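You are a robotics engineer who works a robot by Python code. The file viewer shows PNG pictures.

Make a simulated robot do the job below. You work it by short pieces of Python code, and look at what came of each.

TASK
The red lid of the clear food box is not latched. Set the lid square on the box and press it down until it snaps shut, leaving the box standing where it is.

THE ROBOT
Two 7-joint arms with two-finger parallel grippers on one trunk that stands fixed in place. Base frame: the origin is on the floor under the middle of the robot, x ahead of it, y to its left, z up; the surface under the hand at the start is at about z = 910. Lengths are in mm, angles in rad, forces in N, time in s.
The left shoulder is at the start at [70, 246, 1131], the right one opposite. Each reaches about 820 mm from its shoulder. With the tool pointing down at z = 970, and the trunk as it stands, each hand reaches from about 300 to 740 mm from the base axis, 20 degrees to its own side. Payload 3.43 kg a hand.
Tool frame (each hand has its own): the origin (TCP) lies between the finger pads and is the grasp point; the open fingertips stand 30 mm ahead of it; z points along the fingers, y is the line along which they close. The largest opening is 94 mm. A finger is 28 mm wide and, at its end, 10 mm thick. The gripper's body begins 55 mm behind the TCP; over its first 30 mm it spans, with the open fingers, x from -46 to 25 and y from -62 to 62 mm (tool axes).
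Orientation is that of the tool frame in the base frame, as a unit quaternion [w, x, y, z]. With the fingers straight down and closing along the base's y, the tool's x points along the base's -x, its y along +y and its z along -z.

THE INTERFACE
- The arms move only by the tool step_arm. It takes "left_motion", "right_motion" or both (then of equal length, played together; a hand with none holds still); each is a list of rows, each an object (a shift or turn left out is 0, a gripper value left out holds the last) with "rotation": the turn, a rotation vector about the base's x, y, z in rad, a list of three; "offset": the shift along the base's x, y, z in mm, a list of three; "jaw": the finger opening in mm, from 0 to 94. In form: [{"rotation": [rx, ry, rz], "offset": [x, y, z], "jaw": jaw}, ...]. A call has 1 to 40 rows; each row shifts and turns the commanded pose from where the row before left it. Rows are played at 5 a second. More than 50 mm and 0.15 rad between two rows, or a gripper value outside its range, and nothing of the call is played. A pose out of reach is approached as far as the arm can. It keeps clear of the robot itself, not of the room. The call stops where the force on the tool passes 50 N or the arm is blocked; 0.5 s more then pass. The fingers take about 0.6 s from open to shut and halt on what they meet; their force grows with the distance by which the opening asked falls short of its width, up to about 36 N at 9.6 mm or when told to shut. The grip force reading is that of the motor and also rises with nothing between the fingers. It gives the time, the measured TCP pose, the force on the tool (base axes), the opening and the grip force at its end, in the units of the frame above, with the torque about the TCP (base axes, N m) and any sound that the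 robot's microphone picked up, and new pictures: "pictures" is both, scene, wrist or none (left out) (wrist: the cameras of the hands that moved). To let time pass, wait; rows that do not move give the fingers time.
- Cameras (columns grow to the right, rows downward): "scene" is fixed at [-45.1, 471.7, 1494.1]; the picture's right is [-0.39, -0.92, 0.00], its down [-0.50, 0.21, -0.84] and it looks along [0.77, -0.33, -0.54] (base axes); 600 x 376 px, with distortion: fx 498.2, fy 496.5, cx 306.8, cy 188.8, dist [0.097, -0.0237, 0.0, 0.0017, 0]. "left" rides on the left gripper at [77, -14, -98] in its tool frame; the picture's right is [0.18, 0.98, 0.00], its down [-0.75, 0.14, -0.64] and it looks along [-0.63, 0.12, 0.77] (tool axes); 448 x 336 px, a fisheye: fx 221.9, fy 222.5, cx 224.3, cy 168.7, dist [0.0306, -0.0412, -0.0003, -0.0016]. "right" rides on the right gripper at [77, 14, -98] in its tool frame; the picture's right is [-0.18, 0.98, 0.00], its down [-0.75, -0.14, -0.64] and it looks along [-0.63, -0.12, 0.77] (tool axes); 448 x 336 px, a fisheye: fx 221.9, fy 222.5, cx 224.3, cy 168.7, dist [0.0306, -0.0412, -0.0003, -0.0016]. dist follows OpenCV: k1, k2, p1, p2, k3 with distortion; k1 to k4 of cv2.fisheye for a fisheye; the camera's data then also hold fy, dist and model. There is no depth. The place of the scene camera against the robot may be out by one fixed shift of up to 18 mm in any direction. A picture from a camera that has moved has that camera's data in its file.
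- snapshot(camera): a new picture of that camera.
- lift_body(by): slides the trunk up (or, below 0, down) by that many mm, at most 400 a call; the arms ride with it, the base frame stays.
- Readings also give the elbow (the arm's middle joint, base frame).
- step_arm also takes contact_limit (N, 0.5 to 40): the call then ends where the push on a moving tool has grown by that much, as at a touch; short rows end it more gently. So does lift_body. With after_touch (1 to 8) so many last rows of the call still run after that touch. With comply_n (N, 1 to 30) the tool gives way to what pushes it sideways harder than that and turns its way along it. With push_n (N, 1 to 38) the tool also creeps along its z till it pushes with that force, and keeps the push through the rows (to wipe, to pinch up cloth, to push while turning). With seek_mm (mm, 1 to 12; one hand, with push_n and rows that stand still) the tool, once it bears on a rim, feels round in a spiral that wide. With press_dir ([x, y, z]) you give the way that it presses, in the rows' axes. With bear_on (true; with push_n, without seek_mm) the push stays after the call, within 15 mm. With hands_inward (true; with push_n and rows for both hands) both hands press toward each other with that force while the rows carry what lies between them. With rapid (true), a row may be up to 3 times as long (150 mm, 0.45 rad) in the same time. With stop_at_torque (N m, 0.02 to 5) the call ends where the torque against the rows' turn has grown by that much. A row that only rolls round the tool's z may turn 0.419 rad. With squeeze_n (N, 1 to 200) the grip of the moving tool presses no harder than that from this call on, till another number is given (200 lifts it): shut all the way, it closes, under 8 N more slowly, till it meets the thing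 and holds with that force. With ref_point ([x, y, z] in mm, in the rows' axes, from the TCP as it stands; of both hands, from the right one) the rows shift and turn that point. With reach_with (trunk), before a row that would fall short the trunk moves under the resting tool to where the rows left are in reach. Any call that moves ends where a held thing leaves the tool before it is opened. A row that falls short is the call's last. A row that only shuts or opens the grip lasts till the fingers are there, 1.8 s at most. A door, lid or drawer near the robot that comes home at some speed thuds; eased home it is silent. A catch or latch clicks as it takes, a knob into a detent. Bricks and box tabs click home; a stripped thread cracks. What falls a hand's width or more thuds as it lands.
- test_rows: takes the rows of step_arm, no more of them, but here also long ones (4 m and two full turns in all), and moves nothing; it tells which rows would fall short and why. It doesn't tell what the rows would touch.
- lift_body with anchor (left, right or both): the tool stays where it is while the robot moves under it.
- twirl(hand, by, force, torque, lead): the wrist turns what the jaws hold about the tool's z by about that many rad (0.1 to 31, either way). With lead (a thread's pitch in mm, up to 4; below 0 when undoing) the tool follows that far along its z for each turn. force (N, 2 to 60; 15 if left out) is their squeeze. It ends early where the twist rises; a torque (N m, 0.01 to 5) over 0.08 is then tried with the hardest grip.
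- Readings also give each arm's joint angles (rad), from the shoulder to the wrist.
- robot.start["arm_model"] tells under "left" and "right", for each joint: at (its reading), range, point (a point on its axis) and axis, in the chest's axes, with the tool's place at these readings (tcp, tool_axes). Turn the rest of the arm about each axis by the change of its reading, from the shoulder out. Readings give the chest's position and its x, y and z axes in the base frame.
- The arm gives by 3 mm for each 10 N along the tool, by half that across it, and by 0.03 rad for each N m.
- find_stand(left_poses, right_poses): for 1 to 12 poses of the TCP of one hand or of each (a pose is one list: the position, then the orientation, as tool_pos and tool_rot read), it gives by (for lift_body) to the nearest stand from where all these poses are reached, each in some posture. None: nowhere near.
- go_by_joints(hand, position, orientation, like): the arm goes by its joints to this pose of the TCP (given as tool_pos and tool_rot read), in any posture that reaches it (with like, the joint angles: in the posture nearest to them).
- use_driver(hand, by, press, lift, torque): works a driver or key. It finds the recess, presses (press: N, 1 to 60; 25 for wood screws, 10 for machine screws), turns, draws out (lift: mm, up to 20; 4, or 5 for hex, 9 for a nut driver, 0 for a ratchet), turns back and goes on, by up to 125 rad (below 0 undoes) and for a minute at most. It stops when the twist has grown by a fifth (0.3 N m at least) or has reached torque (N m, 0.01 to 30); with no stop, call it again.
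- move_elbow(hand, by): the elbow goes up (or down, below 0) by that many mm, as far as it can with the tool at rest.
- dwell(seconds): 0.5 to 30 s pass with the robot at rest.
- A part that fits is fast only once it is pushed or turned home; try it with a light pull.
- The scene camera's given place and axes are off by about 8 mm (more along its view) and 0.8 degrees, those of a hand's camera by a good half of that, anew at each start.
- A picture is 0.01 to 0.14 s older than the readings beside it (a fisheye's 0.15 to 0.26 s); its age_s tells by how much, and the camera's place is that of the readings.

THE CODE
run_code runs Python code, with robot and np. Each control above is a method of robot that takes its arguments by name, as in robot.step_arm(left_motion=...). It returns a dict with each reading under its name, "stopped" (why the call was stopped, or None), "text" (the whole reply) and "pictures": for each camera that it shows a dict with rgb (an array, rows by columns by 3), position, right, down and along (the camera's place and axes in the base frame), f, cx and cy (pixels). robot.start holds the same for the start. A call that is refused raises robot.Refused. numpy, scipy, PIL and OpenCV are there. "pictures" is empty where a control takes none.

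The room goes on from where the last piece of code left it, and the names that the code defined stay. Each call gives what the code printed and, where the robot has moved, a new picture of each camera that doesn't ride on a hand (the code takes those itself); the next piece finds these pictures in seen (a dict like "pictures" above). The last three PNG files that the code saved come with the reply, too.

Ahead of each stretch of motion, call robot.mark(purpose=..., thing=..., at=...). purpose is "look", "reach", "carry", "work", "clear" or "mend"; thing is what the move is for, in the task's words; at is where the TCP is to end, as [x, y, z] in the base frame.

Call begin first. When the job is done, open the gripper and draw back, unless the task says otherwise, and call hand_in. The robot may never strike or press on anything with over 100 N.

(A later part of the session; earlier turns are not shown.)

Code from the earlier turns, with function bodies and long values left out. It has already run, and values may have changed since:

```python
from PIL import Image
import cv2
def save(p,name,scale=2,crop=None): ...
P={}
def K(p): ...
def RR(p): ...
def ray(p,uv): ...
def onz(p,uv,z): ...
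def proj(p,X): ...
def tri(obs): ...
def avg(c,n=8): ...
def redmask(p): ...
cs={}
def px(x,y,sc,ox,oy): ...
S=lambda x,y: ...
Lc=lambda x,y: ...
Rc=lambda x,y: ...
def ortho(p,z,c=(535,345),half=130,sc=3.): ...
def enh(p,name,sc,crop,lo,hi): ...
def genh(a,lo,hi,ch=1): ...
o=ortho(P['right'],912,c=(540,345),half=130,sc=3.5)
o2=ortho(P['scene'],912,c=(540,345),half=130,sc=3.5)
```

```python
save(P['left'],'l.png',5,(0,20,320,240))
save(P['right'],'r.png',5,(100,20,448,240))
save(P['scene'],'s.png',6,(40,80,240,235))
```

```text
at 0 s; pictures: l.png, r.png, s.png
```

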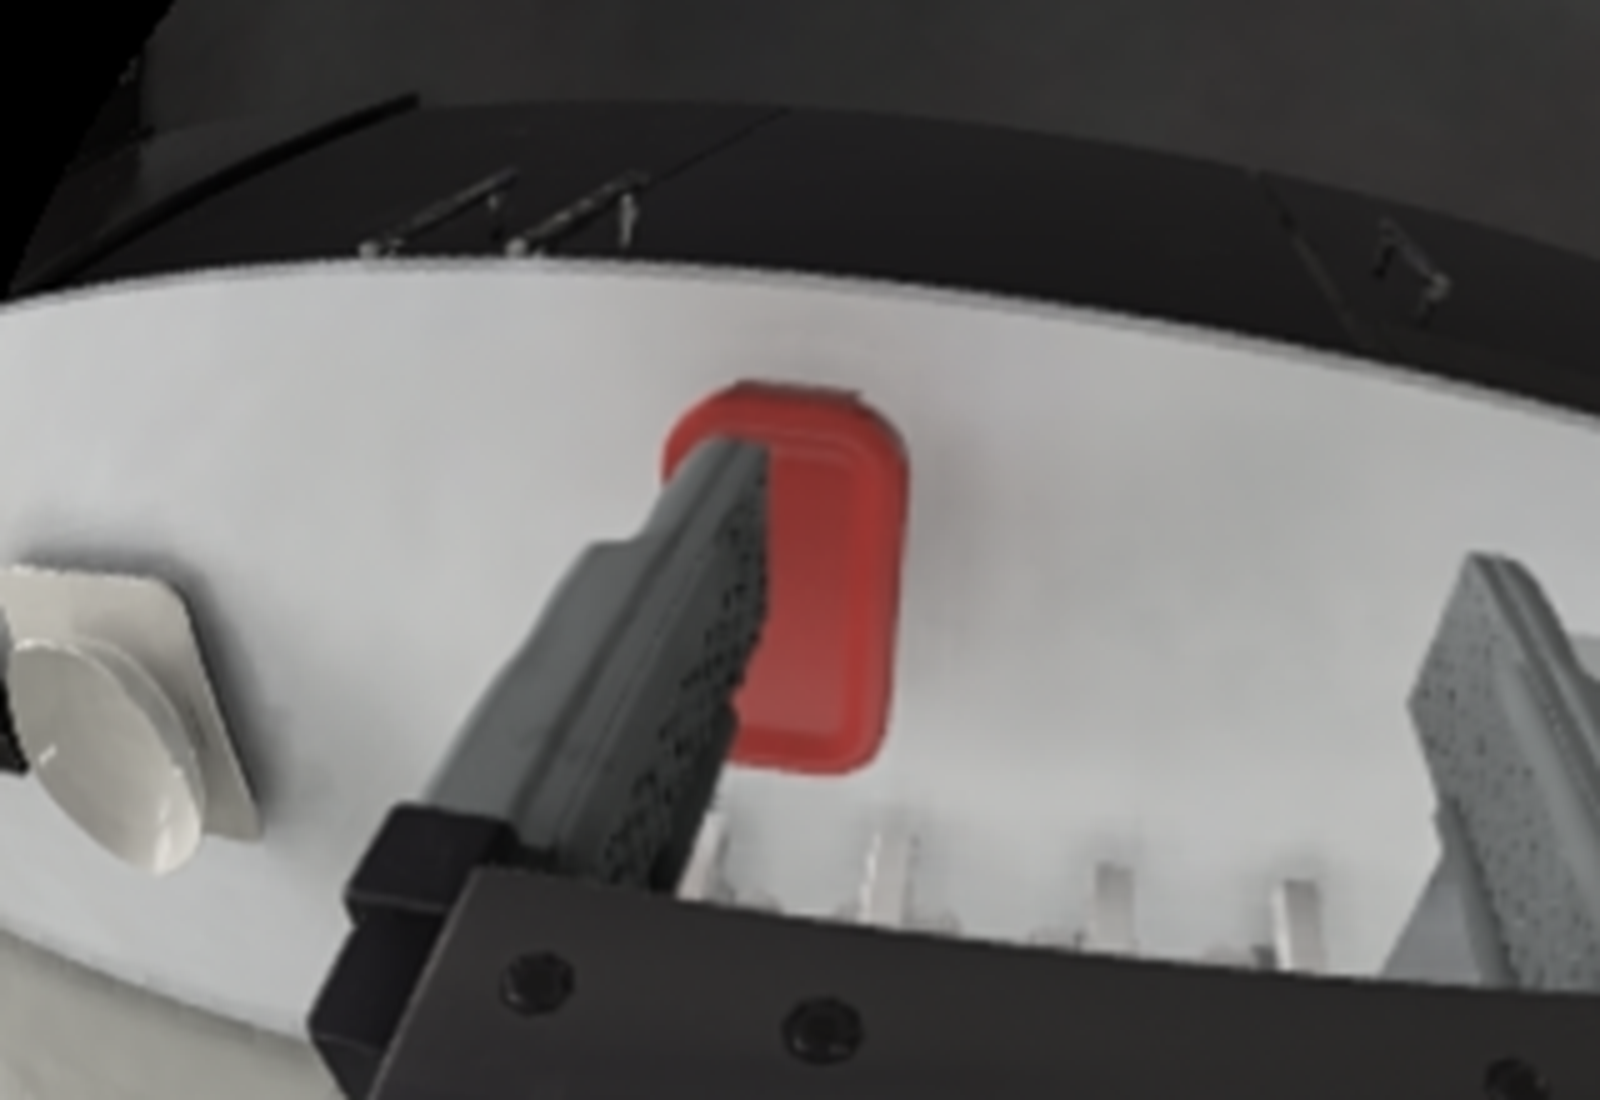

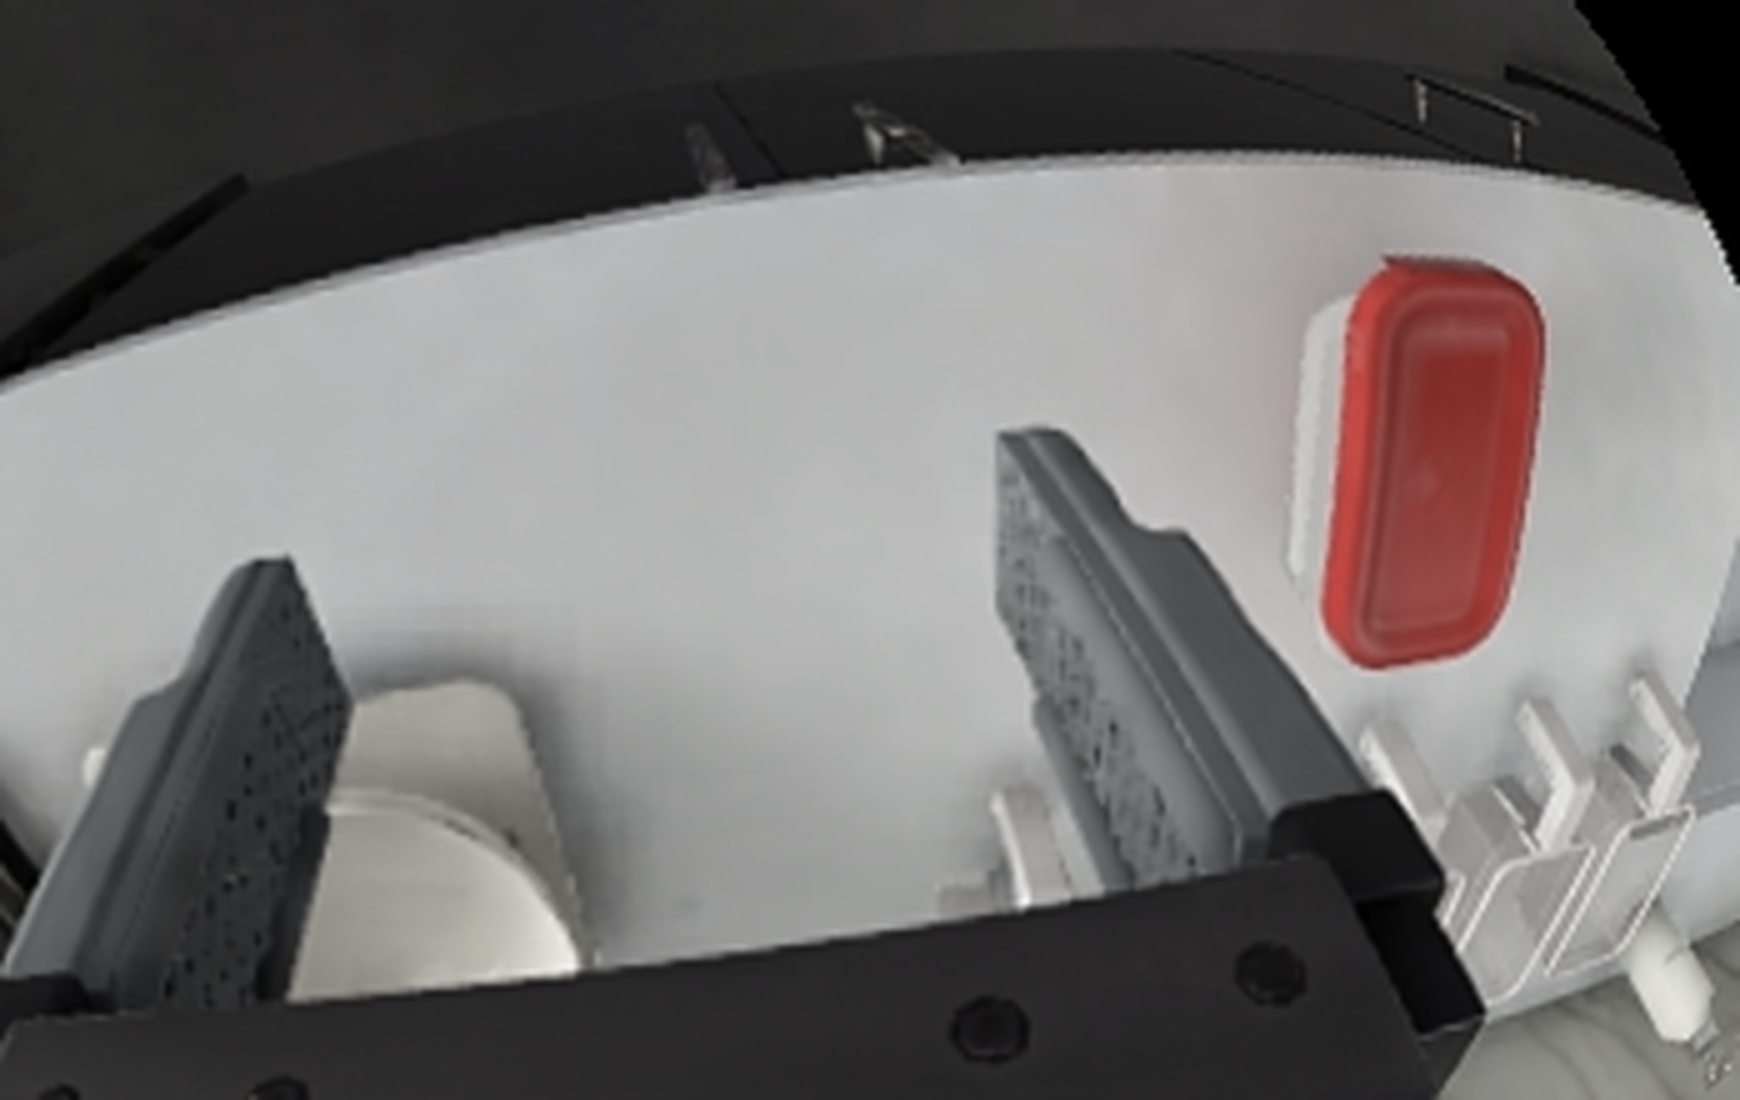

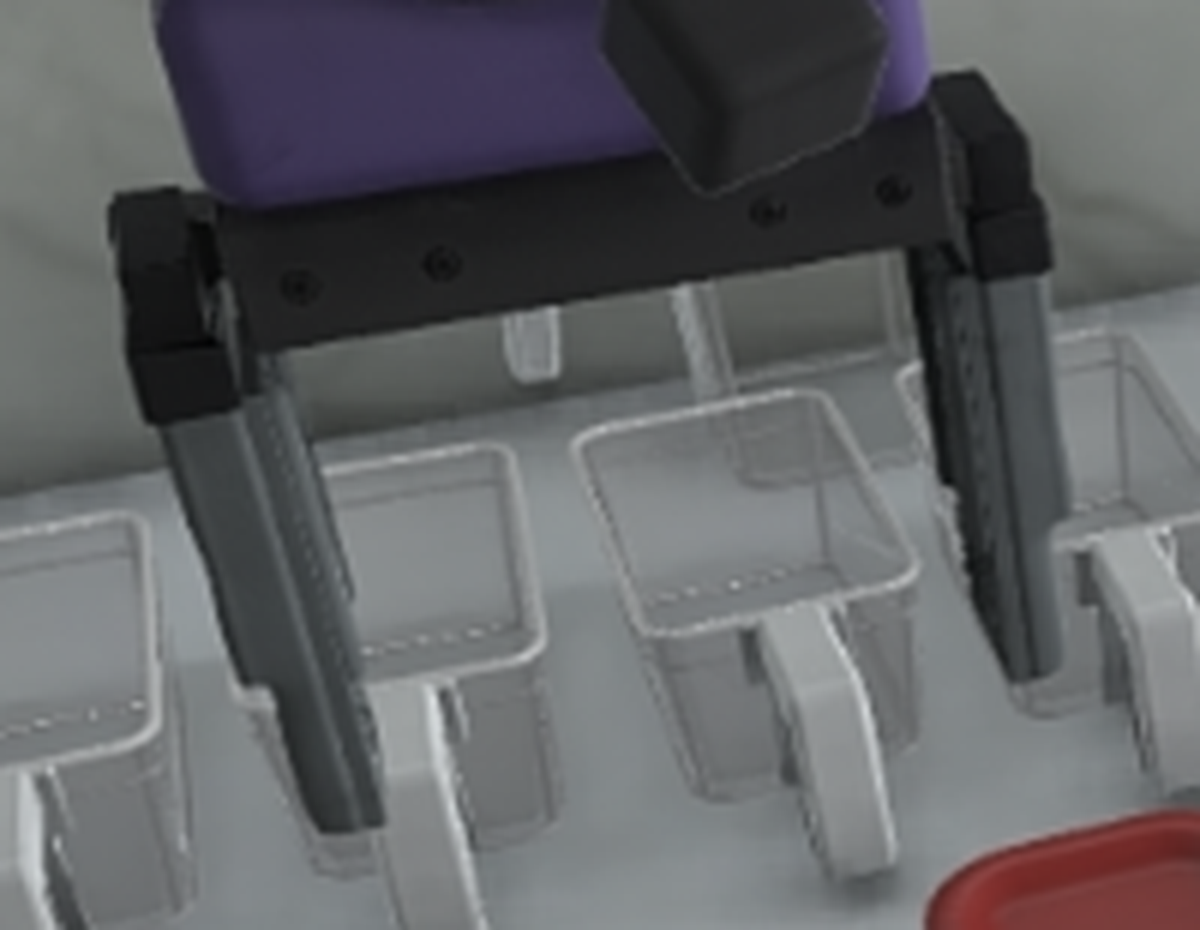

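```python
from scipy.spatial.transform import Rotation as Rot
from scipy.optimize import least_squares
from scipy.spatial import ConvexHull
from scipy.ndimage import map_coordinates
def q2R(q): return Rot.from_quat([q[1],q[2],q[3],q[0]]).as_matrix()
st=robot.start
T0={h:(np.array(st[h+'_tool_pos']),q2R(st[h+'_tool_rot'])) for h in['left','right']}
V={'s0':dict(P['scene'],cam='scene'),'l0':dict(P['left'],cam='left'),'r0':dict(P['right'],cam='right')}
def corr(p,x):
    R=RR(p);R2=R@Rot.from_rotvec(x[3:]).as_matrix();q=dict(p)
    q['position']=p['position']+R@x[:3];q['right'],q['down'],q['along']=R2.T;return q
def fproj(p,X):
    X=(np.array(X,float).reshape(-1,3)-p['position'])@np.stack([p['right'],p['down'],p['along']],1)
    d=p['dist']
    if p['model']=='fisheye':
        r=np.hypot(X[:,0],X[:,1])+1e-12;t=np.arctan2(r,X[:,2]);td=t*(1+d[0]*t**2+d[1]*t**4+d[2]*t**6+d[3]*t**8)
        x=X[:,0]/r*td;y=X[:,1]/r*td
    else:
        a=X[:,0]/X[:,2];b=X[:,1]/X[:,2];r2=a*a+b*b;k=1+d[0]*r2+d[1]*r2**2+d[4]*r2**3
        x=a*k+2*d[2]*a*b+d[3]*(r2+2*a*a);y=b*k+d[2]*(r2+2*b*b)+2*d[3]*a*b
    return np.c_[x*p['f']+p['cx'],y*p['fy']+p['cy']]
def contour(p,step=3):
    m=redmask(p);n,l,s_,ce=cv2.connectedComponentsWithStats(m.astype(np.uint8));i=1+np.argmax(s_[1:,4])
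    c=max(cv2.findContours((l==i).astype(np.uint8),cv2.RETR_EXTERNAL,cv2.CHAIN_APPROX_NONE)[0],key=len)[:,0].astype(float)
    from scipy.ndimage import gaussian_filter1d
    c=gaussian_filter1d(c,1.5,axis=0,mode='wrap');t=np.roll(c,-2,0)-np.roll(c,2,0);nn=np.c_[-t[:,1],t[:,0]];nn/=np.linalg.norm(nn,axis=1,keepdims=True)
    if np.mean(np.sum(nn*(c-c.mean(0)),1))<0: nn=-nn
    a=np.asarray(p['rgb'],float);g=a@np.array([.3,.59,.11]);out=[]
    s=np.linspace(-3,3,61)
    for k in range(0,len(c),step):
        q=c[k]+s[:,None]*nn[k];v=map_coordinates(g,[q[:,1],q[:,0]],order=3)
        dv=np.gradient(v);j=np.argmax(dv)
        if v[-1]-v[0]>25 and 5<j<55:
            w=np.clip(dv-.5*dv[j],0,None);out.append(c[k]+nn[k]*np.sum(w*s)/w.sum())
    return np.array(out)
C={k:contour(V[k]) for k in V}
Sb=lambda x,y:px(x,y,2.5,0,0); Sz=lambda x,y:px(x,y,6,40,80); L5=lambda x,y:px(x,y,5,0,20); R5=lambda x,y:px(x,y,5,100,20); H2=lambda x,y:px(x,y,2,0,0)
# tool features: (view, toolpose, kind, sx, sy, uv)
TF=[('l0',T0['left'],'tip',1,1,L5(1470,552)),('l0',T0['left'],'tip',-1,1,L5(1408,705)),('l0',T0['left'],'tip',1,-1,L5(768,438)),
('r0',T0['right'],'tip',1,1,R5(996,431)),('r0',T0['right'],'tip',-1,1,R5(995,604)),('r0',T0['right'],'tip',1,-1,R5(290,555)),('r0',T0['right'],'tip',-1,-1,R5(354,703)),
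('s0',T0['left'],'tip',1,1,Sz(386,826)),('s0',T0['left'],'tip',1,-1,Sz(1008,684)),
('l0',T0['left'],'so',1,-1,L5(537,983)),('l0',T0['left'],'si',1,-1,L5(822,1029)),('l0',T0['left'],'si',1,1,H2(607,475)),('l0',T0['left'],'so',1,1,H2(691,476)),
('r0',T0['right'],'so',1,1,R5(1270,973)),('r0',T0['right'],'si',1,1,R5(989,1028)),('r0',T0['right'],'si',1,-1,H2(311,483)),('r0',T0['right'],'so',1,-1,H2(221,485)),
('s0',T0['left'],'so',1,1,Sz(300,286)),('s0',T0['left'],'si',1,1,Sz(442,263)),('s0',T0['left'],'si',1,-1,Sz(768,211)),('s0',T0['left'],'so',1,-1,Sz(893,191)),
('s0',T0['right'],'so',1,1,Sb(1146,201)),('s0',T0['right'],'si',1,1,Sb(1178,194)),('s0',T0['right'],'si',1,-1,Sb(1251,180)),('s0',T0['right'],'so',1,-1,Sb(1281,175))]
LM=[[('s0',Sb(892,801)),('l0',L5(517,247))],[('s0',Sb(1011,762)),('l0',L5(369,249))],
[('s0',Sb(992,922)),('l0',L5(513,173)),('r0',R5(695,127))],
[('s0',Sb(122,646)),('l0',L5(1297,881)),('r0',R5(1646,676))],
[('s0',Sb(288,602)),('l0',L5(1113,864)),('r0',R5(1533,700))],
[('s0',Sb(722,501)),('r0',R5(1018,788))],
]
# counter edge points
def edgepts(p,xs,y0f,rng=3):
    g=np.asarray(p['rgb'],float).mean(-1);o=[]
    for x in xs:
        s=y0f(x)+np.linspace(-rng,rng,61);v=map_coordinates(g,[s,np.full(61,x)],order=3);o.append([x,s[np.argmax(abs(np.gradient(v)))]])
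    return np.array(o)
def rrect(a,b,r,z,n=9):
    o=[]
    for k,(sx,sy) in enumerate([(1,1),(-1,1),(-1,-1),(1,-1)]):
        t=np.linspace(0,np.pi/2,n)+k*np.pi/2
        o.append(np.c_[sx*(a-r)+r*np.cos(t),sy*(b-r)+r*np.sin(t),np.full(n,z)])
    return np.vstack(o)
def lidpts(s):
    a,b,r,h,e=s[:5]
    return np.vstack([rrect(a,b,r,-h)]+[rrect(a-e*(1-np.cos(t)),b-e*(1-np.cos(t)),r-e*(1-np.cos(t)),-e+e*np.sin(t)) for t in np.linspace(0,np.pi/2,5)])
def tabpts(s,sg=-1):
    tx,ty,tz=s[5:8]
    return np.array([[sg*x,y,z] for x in(tx,tx-2) for y in(ty,-ty) for z in(-tz,-8)])
def place(X,pose): return X@Rot.from_euler('xyz',pose[3:6]).as_matrix().T+pose[:3]
def sd(uv,pts):
    h=ConvexHull(uv).equations;return (pts@h[:,:2].T+h[:,2]).max(1)
TAB=[('s0',1,S(449,740)[1]),('s0',-1,S(673,668)[1]),('l0',1,Lc(560,120)[1]),('r0',-1,Rc(415,101)[1])]
par0=dict(scene=np.zeros(6),left=np.zeros(6),right=np.zeros(6),tool=np.array([13,47,30,22,-62,40,22.]),lid=np.array([85,46,25,16,6,87,25,26.]),pose=np.array([530,345,995,0,-.08,0.]))
for i,l in enumerate(LM): par0['lm%d'%i]=tri([(V[k],uv) for k,uv in l])[0]
def solve(par0,resf,fixed=(),**kw):
    keys=[k for k in par0 if k not in fixed];idx=np.cumsum([0]+[len(par0[k]) for k in keys])
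    def un(x):
        d=dict(par0);d.update({k:x[idx[i]:idx[i+1]] for i,k in enumerate(keys)});return d
    r=least_squares(lambda x:resf(un(x)),np.concatenate([par0[k] for k in keys]),loss='soft_l1',x_scale='jac',max_nfev=60,**kw)
    cov=np.linalg.pinv(r.jac.T@r.jac);print('cost',r.cost,len(r.fun))
    return un(r.x),un(np.sqrt(np.diag(cov)))
def toolpt(t,kind,sx,sy):
    return np.array([sx*t[0],sy*t[1],t[2]]) if kind=='tip' else np.array([t[3],sy*(t[5] if kind=='so' else t[6]),t[4]])
def base_res(d,W):
    o=[d['scene']/[12,12,12,.012,.012,.012],d['left']/[3,3,4,.007,.007,.007],d['right']/[3,3,4,.007,.007,.007],(d['tool'][:3]-[13,47,30])/[2,.5,.7]]
    for k,(tp,tR),kind,sx,sy,uv in TF: o.append((fproj(W[k],tp+tR@toolpt(d['tool'],kind,sx,sy))[0]-uv)/.7)
    for i,l in enumerate(LM):
        for k,uv in l:o.append((fproj(W[k],d['lm%d'%i])[0]-uv)/.7)
    return o
def res(d):
    W={k:corr(V[k],d[V[k]['cam']]) for k in V};o=base_res(d,W)
    X=place(lidpts(d['lid']),d['pose']);T=place(tabpts(d['lid']),d['pose'])
    for k in C:o.append(np.minimum(sd(fproj(W[k],X),C[k]),sd(fproj(W[k],T),C[k]))/.5)
    for k,sy,uv in TAB:o.append((fproj(W[k],place(np.array([-d['lid'][5],sy*d['lid'][6],-d['lid'][7]]),d['pose']))[0]-uv)/.4)
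    o.append([(d['lid'][4]-6)/3])
    return np.concatenate(o)
par,sig=solve(par0,res)
np.set_printoptions(precision=3,suppress=True,linewidth=150)
for k in par: print(k,par[k],sig[k])
print(res(par)[:110].round(1))
```

```text
cost 24.13466040980923 307
scene [-0.413 10.724 -9.34  -0.002 -0.001  0.006] [1.848 2.227 1.477 0.004 0.003 0.002]
left [ 1.082  0.28  -1.135  0.001  0.005  0.01 ] [0.356 0.784 1.055 0.004 0.003 0.002]
right [-2.395  1.598  0.975 -0.    -0.001  0.007] [0.322 0.794 1.053 0.005 0.003 0.002]
tool [ 13.427  47.292  30.053  23.772 -62.966  38.887  21.339] [0.255 0.319 0.681 0.787 1.007 0.33  0.206]
lid [83.425 47.992 28.665 17.744  2.588 84.124 24.607 26.924] [0.656 0.254 0.931 1.296 1.993 0.591 0.298 1.518]
pose [544.07  349.312 982.407   0.     -0.083   0.   ] [1.662 0.758 2.248 0.007 0.008 0.003]
lm0 [441.741 178.403 853.242] [3.612 2.526 5.158]
lm1 [442.682  85.667 850.888] [3.871 3.33  5.428]
lm2 [443.216  83.434 679.752] [3.113 1.975 4.782]
lm3 [726.502 624.715 919.118] [4.858 2.675 4.374]
lm4 [733.054 519.012 916.399] [4.461 2.117 4.221]
lm5 [729.28  185.061 916.315] [4.581 1.541 4.23 ]
[-0.   0.9 -0.8 -0.2 -0.1  0.5  0.4  0.1 -0.3  0.2  0.8  1.5 -0.8  0.5  0.2 -0.  -0.1  1.   0.2  0.6  0.1 -0.  -0.3  0.1 -0.6  0.7  0.9 -0.2  0.2
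  0.4  0.1 -0.2 -0.8 -0.3  0.7  0.4 -0.5  0.4  0.1 -0.4 -0.3  0.1  0.3 -0.1  0.2  0.1 -0.1 -0.   0.   0.2  0.3 -0.3 -0.3  0.3 -0.1 -0.2 -0.1 -0.2
  0.1 -0.4  0.1 -0.1  0.   0.6 -0.2 -0.1  0.4 -0.1  0.4 -0.5  0.1 -0.   0.  -0.   0.   0.1 -0.1  0.2 -0.   0.2  0.2 -0.3 -0.1  0.5  0.5 -0.2 -0.1
 -0.3  0.4 -0.2 -1.1 -0.   0.5 -0.5  0.6  0.3  0.  -0.1 -0.2 -0.1 -0.3 -0.2  0.  -0.2 -0.1  0.1 -0.  -0.1  0.2  0. ]
at 0 s; pictures: none, as the robot has not moved
```

```python
W={k:corr(V[k],par[V[k]['cam']]) for k in V}
def grid(o,c,half,sc,step=10):
    o=np.ascontiguousarray(o.astype(np.uint8))
    if o.ndim==2:o=cv2.cvtColor(o,cv2.COLOR_GRAY2RGB)
    for x in range(int((c[0]-half)//step*step),int(c[0]+half),step):
        i=int(round((c[0]+half-x)*sc))
        if x%20==0: cv2.putText(o,str(x),(0,i+4),0,.4,(0,255,0),1)
        for y in range(int((c[1]-half)//step*step),int(c[1]+half),step):
            j=int(round((c[1]+half-y)*sc));cv2.circle(o,(j,i),1,(0,200,255),-1)
            if y%20==0: cv2.putText(o,str(y),(j-12,12),0,.4,(0,255,0),1)
    return o
c=(560,350)
o=ortho(W['r0'],915,c=c,half=110,sc=4);o2=ortho(W['s0'],915,c=c,half=110,sc=4)
Image.fromarray(np.hstack([grid(genh(o,140,200),c,110,4),grid(genh(o2,95,150),c,110,4)])).save('o.png')
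enh(P['right'],'r.png',14,(345,65,400,150),145,200)
```

```text
at 0 s; pictures: o.png, r.png
```

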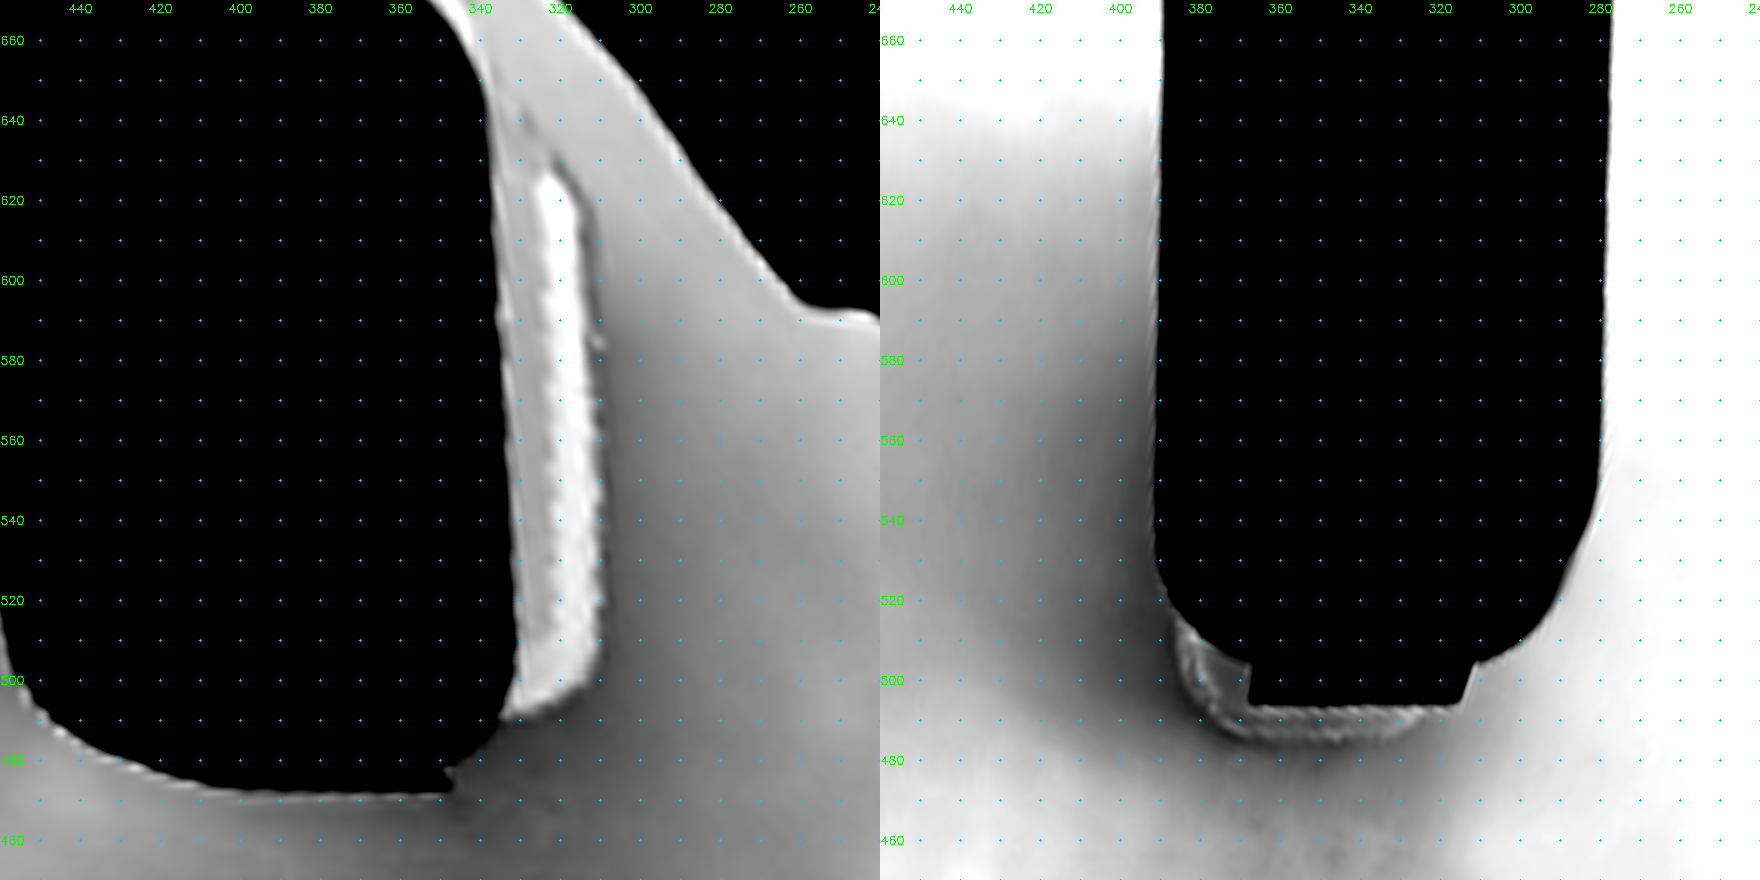

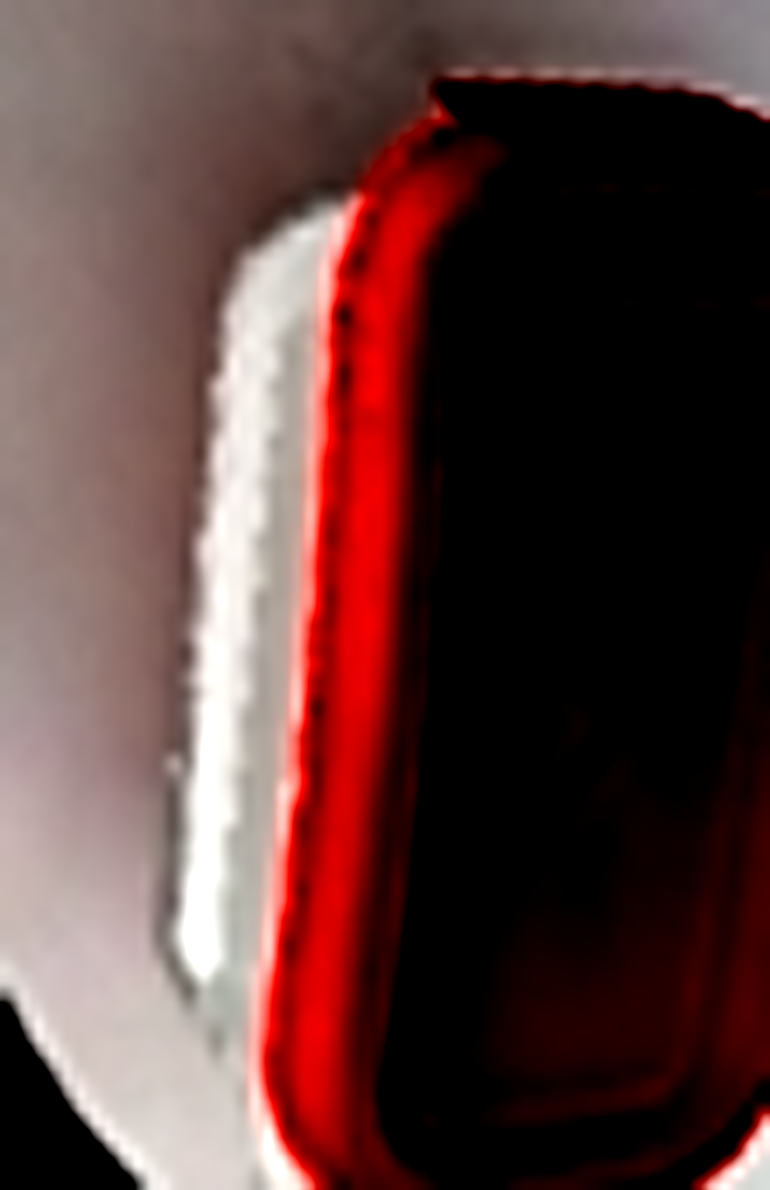

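```python
cur=np.array(st['left_tool_pos'],float)
def rows_to(pts,n,jaw=None,jaw0=None,rot=None):
    # smooth Bezier through control points, eased
    pts=np.array(pts,float);u=np.linspace(0,1,n+1);u=u*u*(3-2*u)*.7+.3*u
    def bez(t):
        q=pts.copy()
        while len(q)>1:q=q[:-1]*(1-t)+q[1:]*t
        return q[0]
    dense=np.array([bez(t) for t in np.linspace(0,1,200)]);s=np.r_[0,np.cumsum(np.linalg.norm(np.diff(dense,axis=0),axis=1))]
    X=np.stack([np.interp(u*s[-1],s,dense[:,k]) for k in range(3)],1);o=[]
    for i in range(n):
        r={'offset':(X[i+1]-X[i]).tolist()}
        if rot is not None:r['rotation']=(np.array(rot)*(u[i+1]-u[i])).tolist()
        if jaw is not None:r['jaw']=float(jaw if jaw0 is None else jaw0+(jaw-jaw0)*min(1,(i+1)/(n*.7)))
        o.append(r)
    return o
goal=np.array([436,349.3,1035.])
rows=rows_to([cur,[430,355,1140],goal],10,jaw=20,jaw0=94)
print(robot.test_rows(left_motion=rows+[{'offset':[0,0,-45]},{'offset':[30,0,0]},{'offset':[0,0,40]},{'offset':[150,0,0]},{'offset':[0,0,-45]}])['text'])
robot.mark(purpose='reach',thing='red lid',at=[436,349.3,991])
r=robot.step_arm(left_motion=rows);print(r['text'])
V['l1']=dict(avg('left',10),cam='left');V['s1']=dict(avg('scene',10),cam='scene');T1=(np.array(r['left_tool_pos']),q2R(r['left_tool_rot']))
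save(V['l1'],'l.png',3)
```

```text
every row is in reach
time_s: 2.6
left_tool_pos: [436.9, 349.2, 1034.9]
left_tool_rot: [-0.002, 0.0, 1.0, 0.001]
left_ft_force: [0.3, -0.2, -0.9]
left_wrist_torque: [0.01, 0.02, -0.01]
left_gripper_width: 19.9
left_finger_force: 0.0
left_joint angles: [2.798, -0.239, -0.447, 1.986, 0.74, -1.148, -0.302]
left_elbow: [191.3, 187.2, 1391.7]
right_tool_pos: [422.4, 49.1, 1207.3]
right_tool_rot: [-0.001, 0.0, 1.0, 0.0]
right_ft_force: [0.9, -0.3, -1.0]
right_wrist_torque: [0.0, 0.0, -0.02]
right_gripper_width: 94.0
right_finger_force: 0.0
right_joint angles: [2.494, 0.072, 1.22, 1.316, 1.861, 1.984, -2.698]
right_elbow: [253.2, -239.6, 1353.7]
left joints allow a turn about the tool's z of: [3.316, -0.524]
trunk travel left (down, up): [-711.0, 129.0]
chest position: [0.8, -0.2, 1131.1]
chest axes: [[1.0, 0.0, -0.0002], [0.0, 1.0, 0.0001], [0.0002, -0.0001, 1.0]]
at 3 s; pictures: scene, l.png
```

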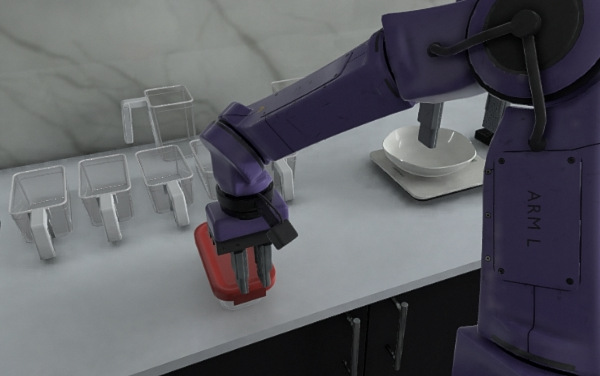

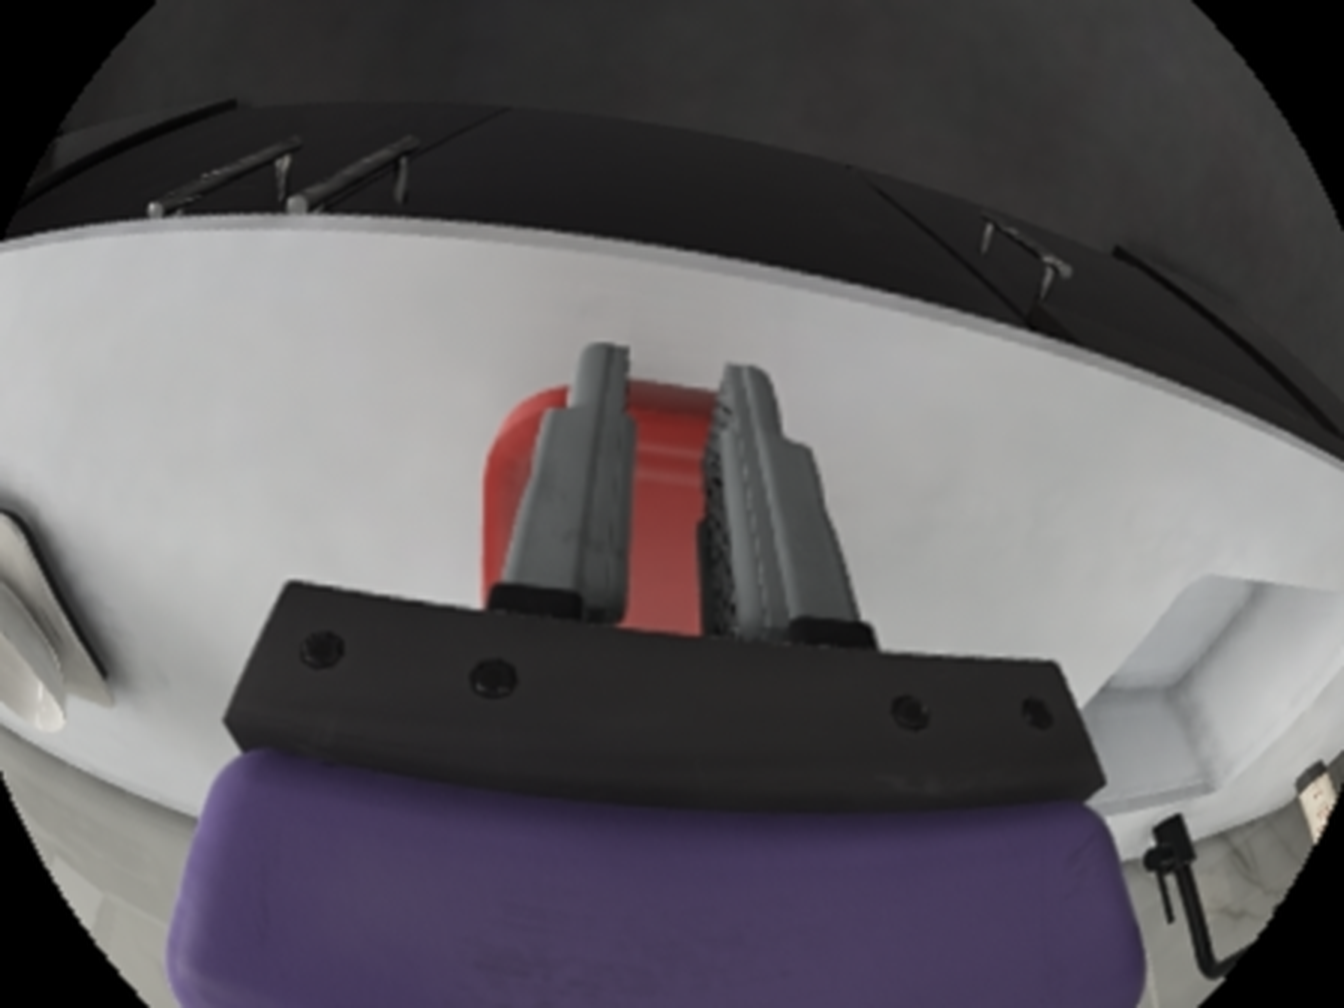

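```python
def overlay(p,name,sc,crop,pose,lid=None,extra=None,cam=None,lo=0,hi=255):
    lid=par['lid'] if lid is None else lid
    w=corr(p,par[cam or p['cam']]);a=np.asarray(p['rgb'],np.float32)[crop[1]:crop[3],crop[0]:crop[2]]
    a=np.ascontiguousarray(((cv2.resize(a,None,fx=sc,fy=sc,interpolation=cv2.INTER_CUBIC)-lo)*255/(hi-lo)).clip(0,255).astype(np.uint8))
    sets=[(place(lidpts(lid),pose),(0,255,0)),(place(tabpts(lid),pose),(255,255,0))]+([(extra,(0,128,255))] if extra is not None else [])
    for X,col in sets:
        uv=fproj(w,X);uv=(uv[ConvexHull(uv).vertices]-crop[:2]+.5)*sc-.5
        cv2.polylines(a,[np.round(uv).astype(np.int32)],True,col,1)
    if name:Image.fromarray(a).save(name)
    return a
overlay(V['l1'],'l.png',7,(150,100,300,220),par['pose'])
overlay(V['s1'],'s.png',8,(180,210,310,325),par['pose'])
print((fproj(W['s0'],[T1[0]+T1[1]@[13.4,s*10,30] for s in(1,-1)])-[180,210]+.5)*8)
L3=lambda x,y:px(x,y,3,0,0)
print((fproj(corr(V['l1'],par['left']),[par['lm0'],par['lm1'],par['lm2']])+.5)*3)
```

```text
[[555.272 660.183]
 [668.044 626.089]]
[[295.152 204.169]
 [154.076 209.801]
 [296.487 140.358]]
at 3 s; pictures: l.png, s.png
```

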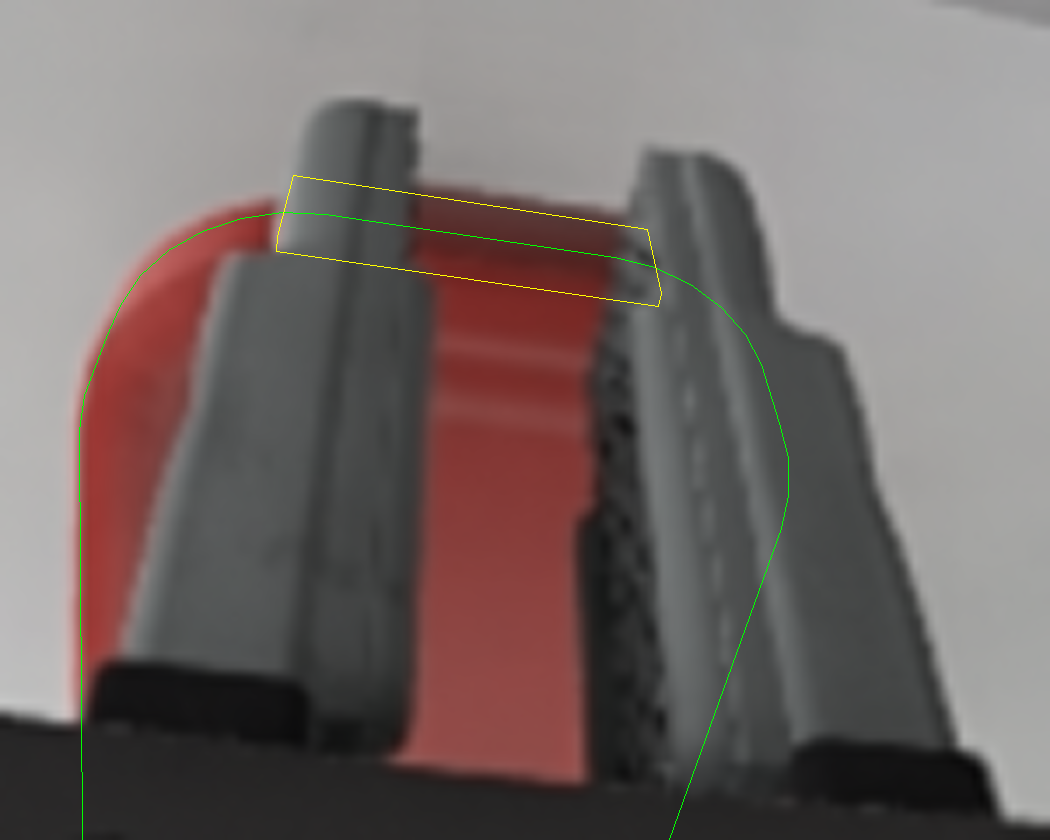

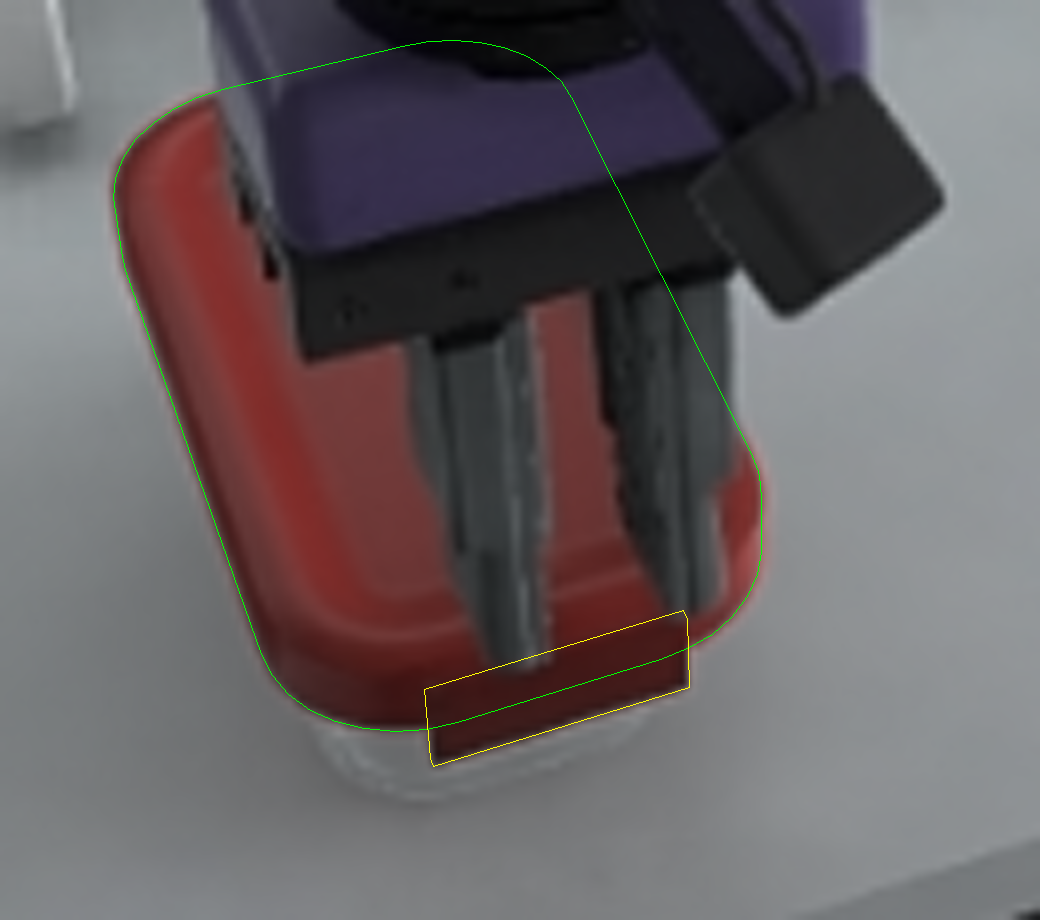

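```python
cur=goal.copy()
g=np.array([439,349,991.])
r=robot.step_arm(left_motion=rows_to([cur,[436,349,995],g],4));cur=g
print(r['left_tool_pos'],r['left_ft_force'],r['stopped'])
robot.mark(purpose='work',thing='red lid',at=[458,349,991])
r=robot.step_arm(left_motion=[{'offset':[d,0,0]} for d in(4,3,2.5,2.5,2.5,2)],contact_limit=4);print(r['text']);cur=cur+[16.5,0,0]
def look(i):
    for c in['scene','left','right']:V[c[0]+str(i)]=dict(avg(c,12),cam=c)
look(2)
overlay(V['l2'],'l.png',5,(120,80,330,220),par['pose'])
overlay(V['s2'],'s.png',8,(180,205,310,325),par['pose'])
overlay(V['r2'],'r.png',9,(330,60,430,165),par['pose'])
```

```text
[440.3, 347.9, 990.3] [0.2, -0.5, 0.0] None
time_s: 5.8
left_tool_pos: [455.8, 349.7, 990.1]
left_tool_rot: [-0.002, 0.0, 1.0, 0.001]
left_ft_force: [0.1, 0.0, 0.4]
left_wrist_torque: [0.03, -0.03, 0.02]
left_gripper_width: 19.9
left_finger_force: 0.0
left_joint angles: [2.67, -0.194, -0.419, 1.943, 0.731, -1.03, -0.333]
left_elbow: [224.1, 204.8, 1374.1]
right_tool_pos: [422.2, 49.3, 1207.3]
right_tool_rot: [-0.001, 0.0, 1.0, 0.0]
right_ft_force: [0.1, -0.5, -0.5]
right_wrist_torque: [0.02, -0.01, 0.01]
right_gripper_width: 94.0
right_finger_force: 0.1
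right_joint angles: [2.494, 0.072, 1.22, 1.316, 1.861, 1.984, -2.698]
right_elbow: [253.2, -239.6, 1353.7]
left joints allow a turn about the tool's z of: [4.014, -0.524]
trunk travel left (down, up): [-711.0, 129.0]
chest position: [0.7, -0.0, 1131.1]
chest axes: [[1.0, 0.0, -0.0001], [0.0, 1.0, -0.0001], [0.0001, 0.0001, 1.0]]
at 6 s; pictures: scene, l.png, s.png, r.png
```

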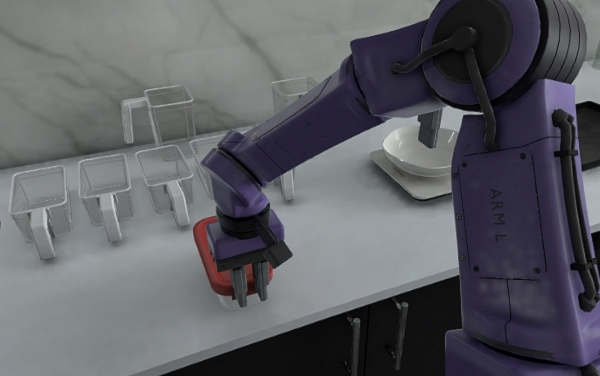

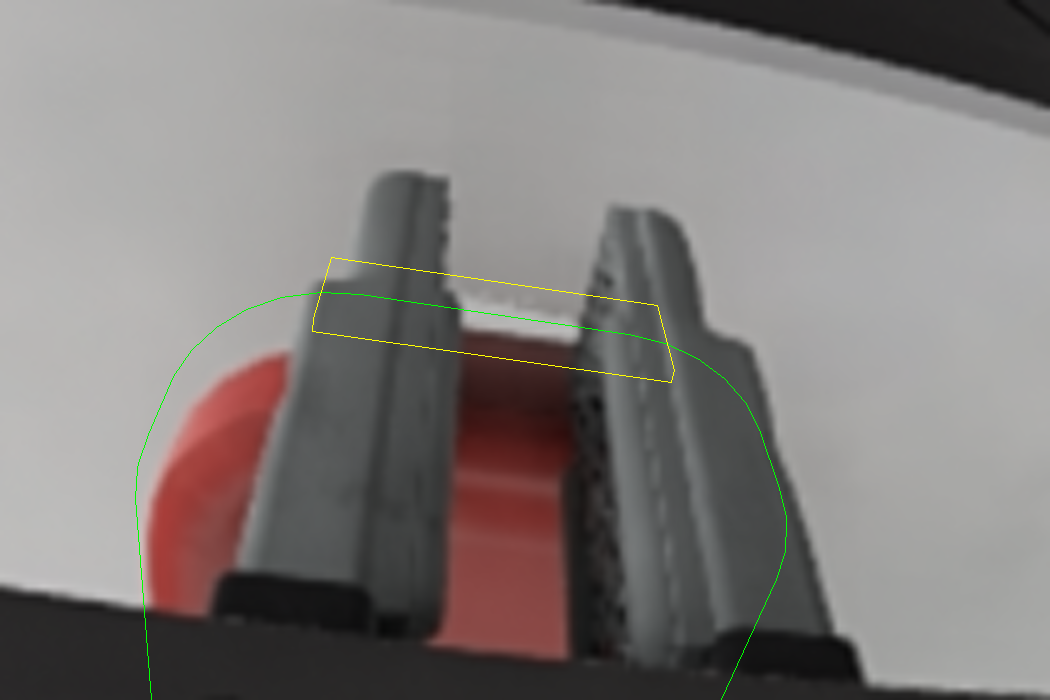

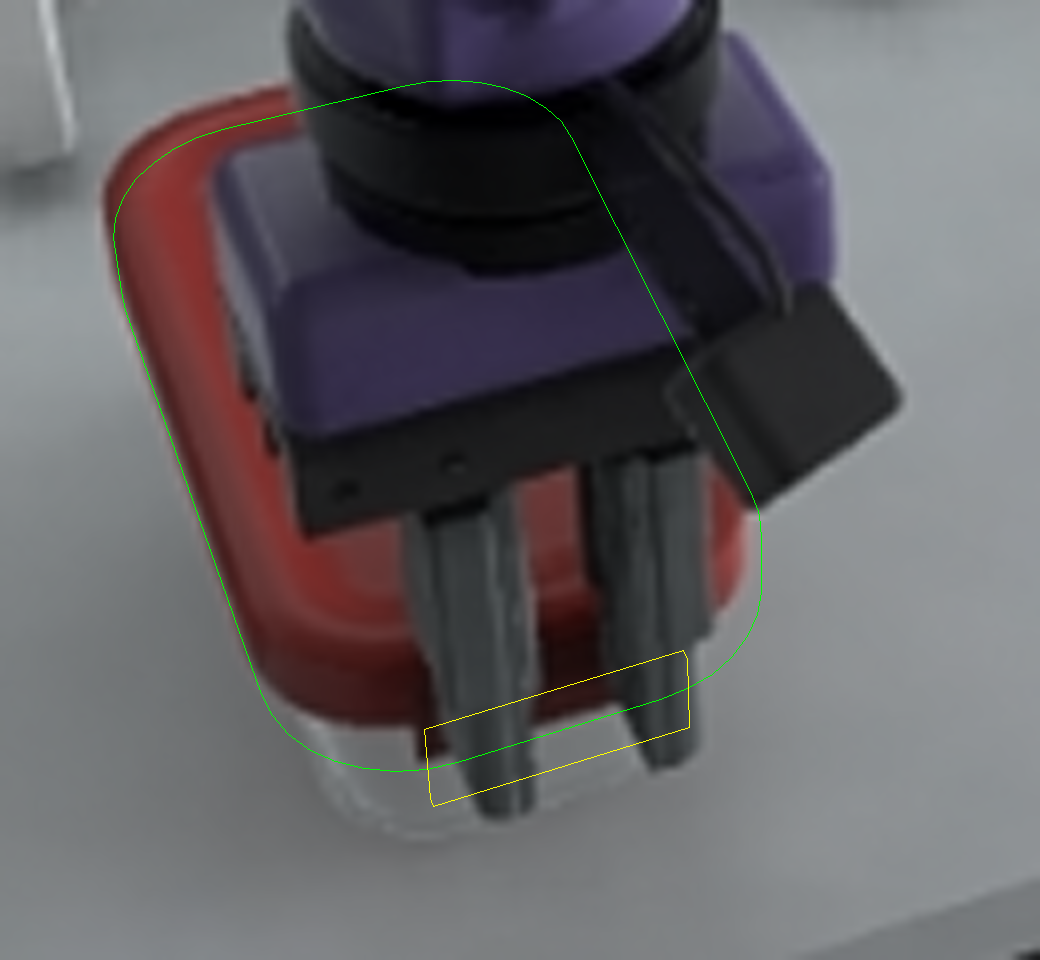

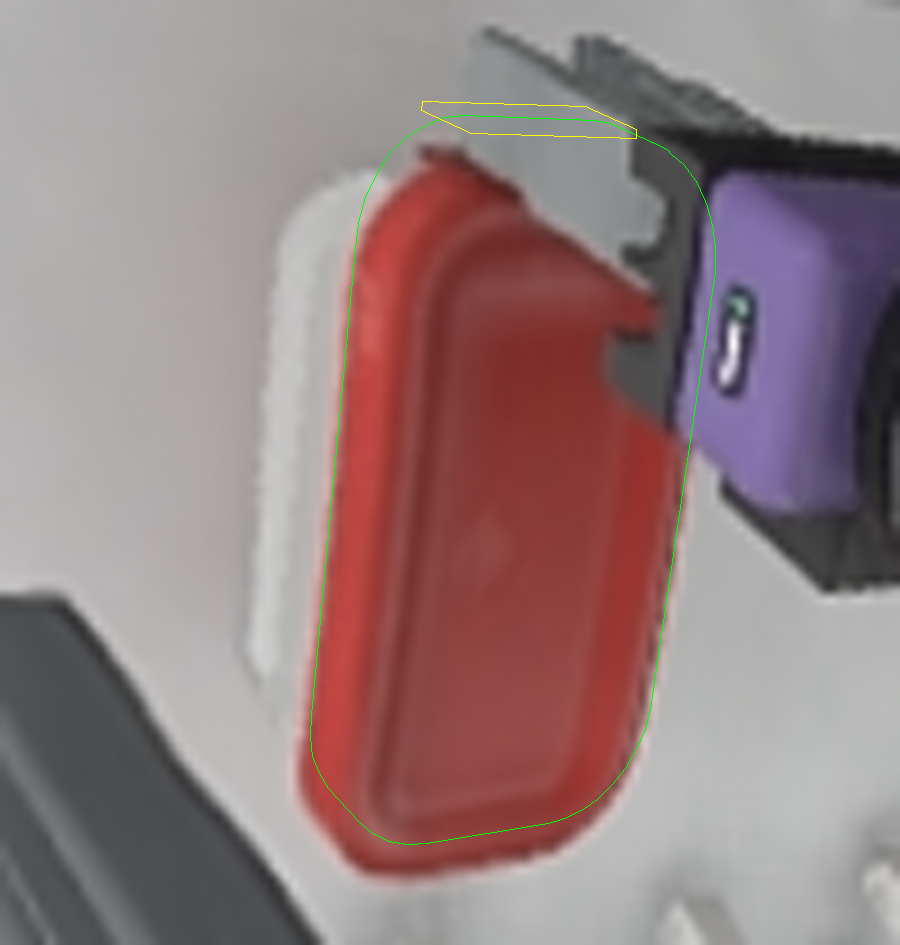

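```python
def fitpose(keys,p0,gate=2.5):
    Wk={k:corr(V[k],par[V[k]['cam']]) for k in keys};Ck={k:contour(V[k],2) for k in keys}
    def rr(pose,Cc):
        X=place(lidpts(par['lid']),pose);T=place(tabpts(par['lid']),pose)
        return {k:np.minimum(sd(fproj(Wk[k],X),Cc[k]),sd(fproj(Wk[k],T),Cc[k])) for k in keys}
    p=np.array(p0,float)
    for gt in(gate,1.2,.8):
        e=rr(p,Ck);Cc={k:Ck[k][abs(e[k])<gt] for k in keys}
        s=least_squares(lambda x:np.r_[np.concatenate(list(rr(x,Cc).values()))/.4,(x-p0)/[10,5,5,.03,.1,.05]],p,loss='soft_l1',x_scale=[1,1,1,.01,.01,.01]);p=s.x
    print('pose',p,'sd',np.sqrt(np.diag(np.linalg.inv(s.jac.T@s.jac))),{k:(len(Cc[k]),len(Ck[k])) for k in keys},s.cost)
    return p
p0=fitpose(['s0','r0'],par['pose'])
p2=fitpose(['s2','r2'],par['pose']+[10,0,0,0,0,0])
c=(560,350)
def boxview(keys,name):
    ims=[]
    for k in keys:
        o=ortho(corr(V[k],par[V[k]['cam']]),915,c=c,half=100,sc=3.5)
        lo,hi={'r':(140,200),'s':(95,150),'l':(130,200)}[k[0]]
        ims.append(grid(genh(o,lo,hi),c,100,3.5))
    n=len(ims)//2
    Image.fromarray(np.vstack([np.hstack(ims[:n]),np.hstack(ims[n:])])).save(name)
boxview(['r0','r2','s0','s2'],'o.png')
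o=ortho(corr(V['l2'],par['left']),915,c=(500,350),half=60,sc=7);Image.fromarray(grid(genh(o,130,210),(500,350),60,7)).save('l.png')
```

```text
pose [544.005 349.329 982.422   0.002  -0.083  -0.   ] sd [0.167 0.086 0.147 0.004 0.002 0.002] {'s0': (118, 119), 'r0': (102, 102)} 25.67011495236255
pose [554.307 348.956 982.898   0.006  -0.076  -0.   ] sd [0.282 0.103 0.216 0.006 0.003 0.003] {'s2': (50, 55), 'r2': (76, 85)} 17.706532487917347
at 6 s; pictures: o.png, l.png
```

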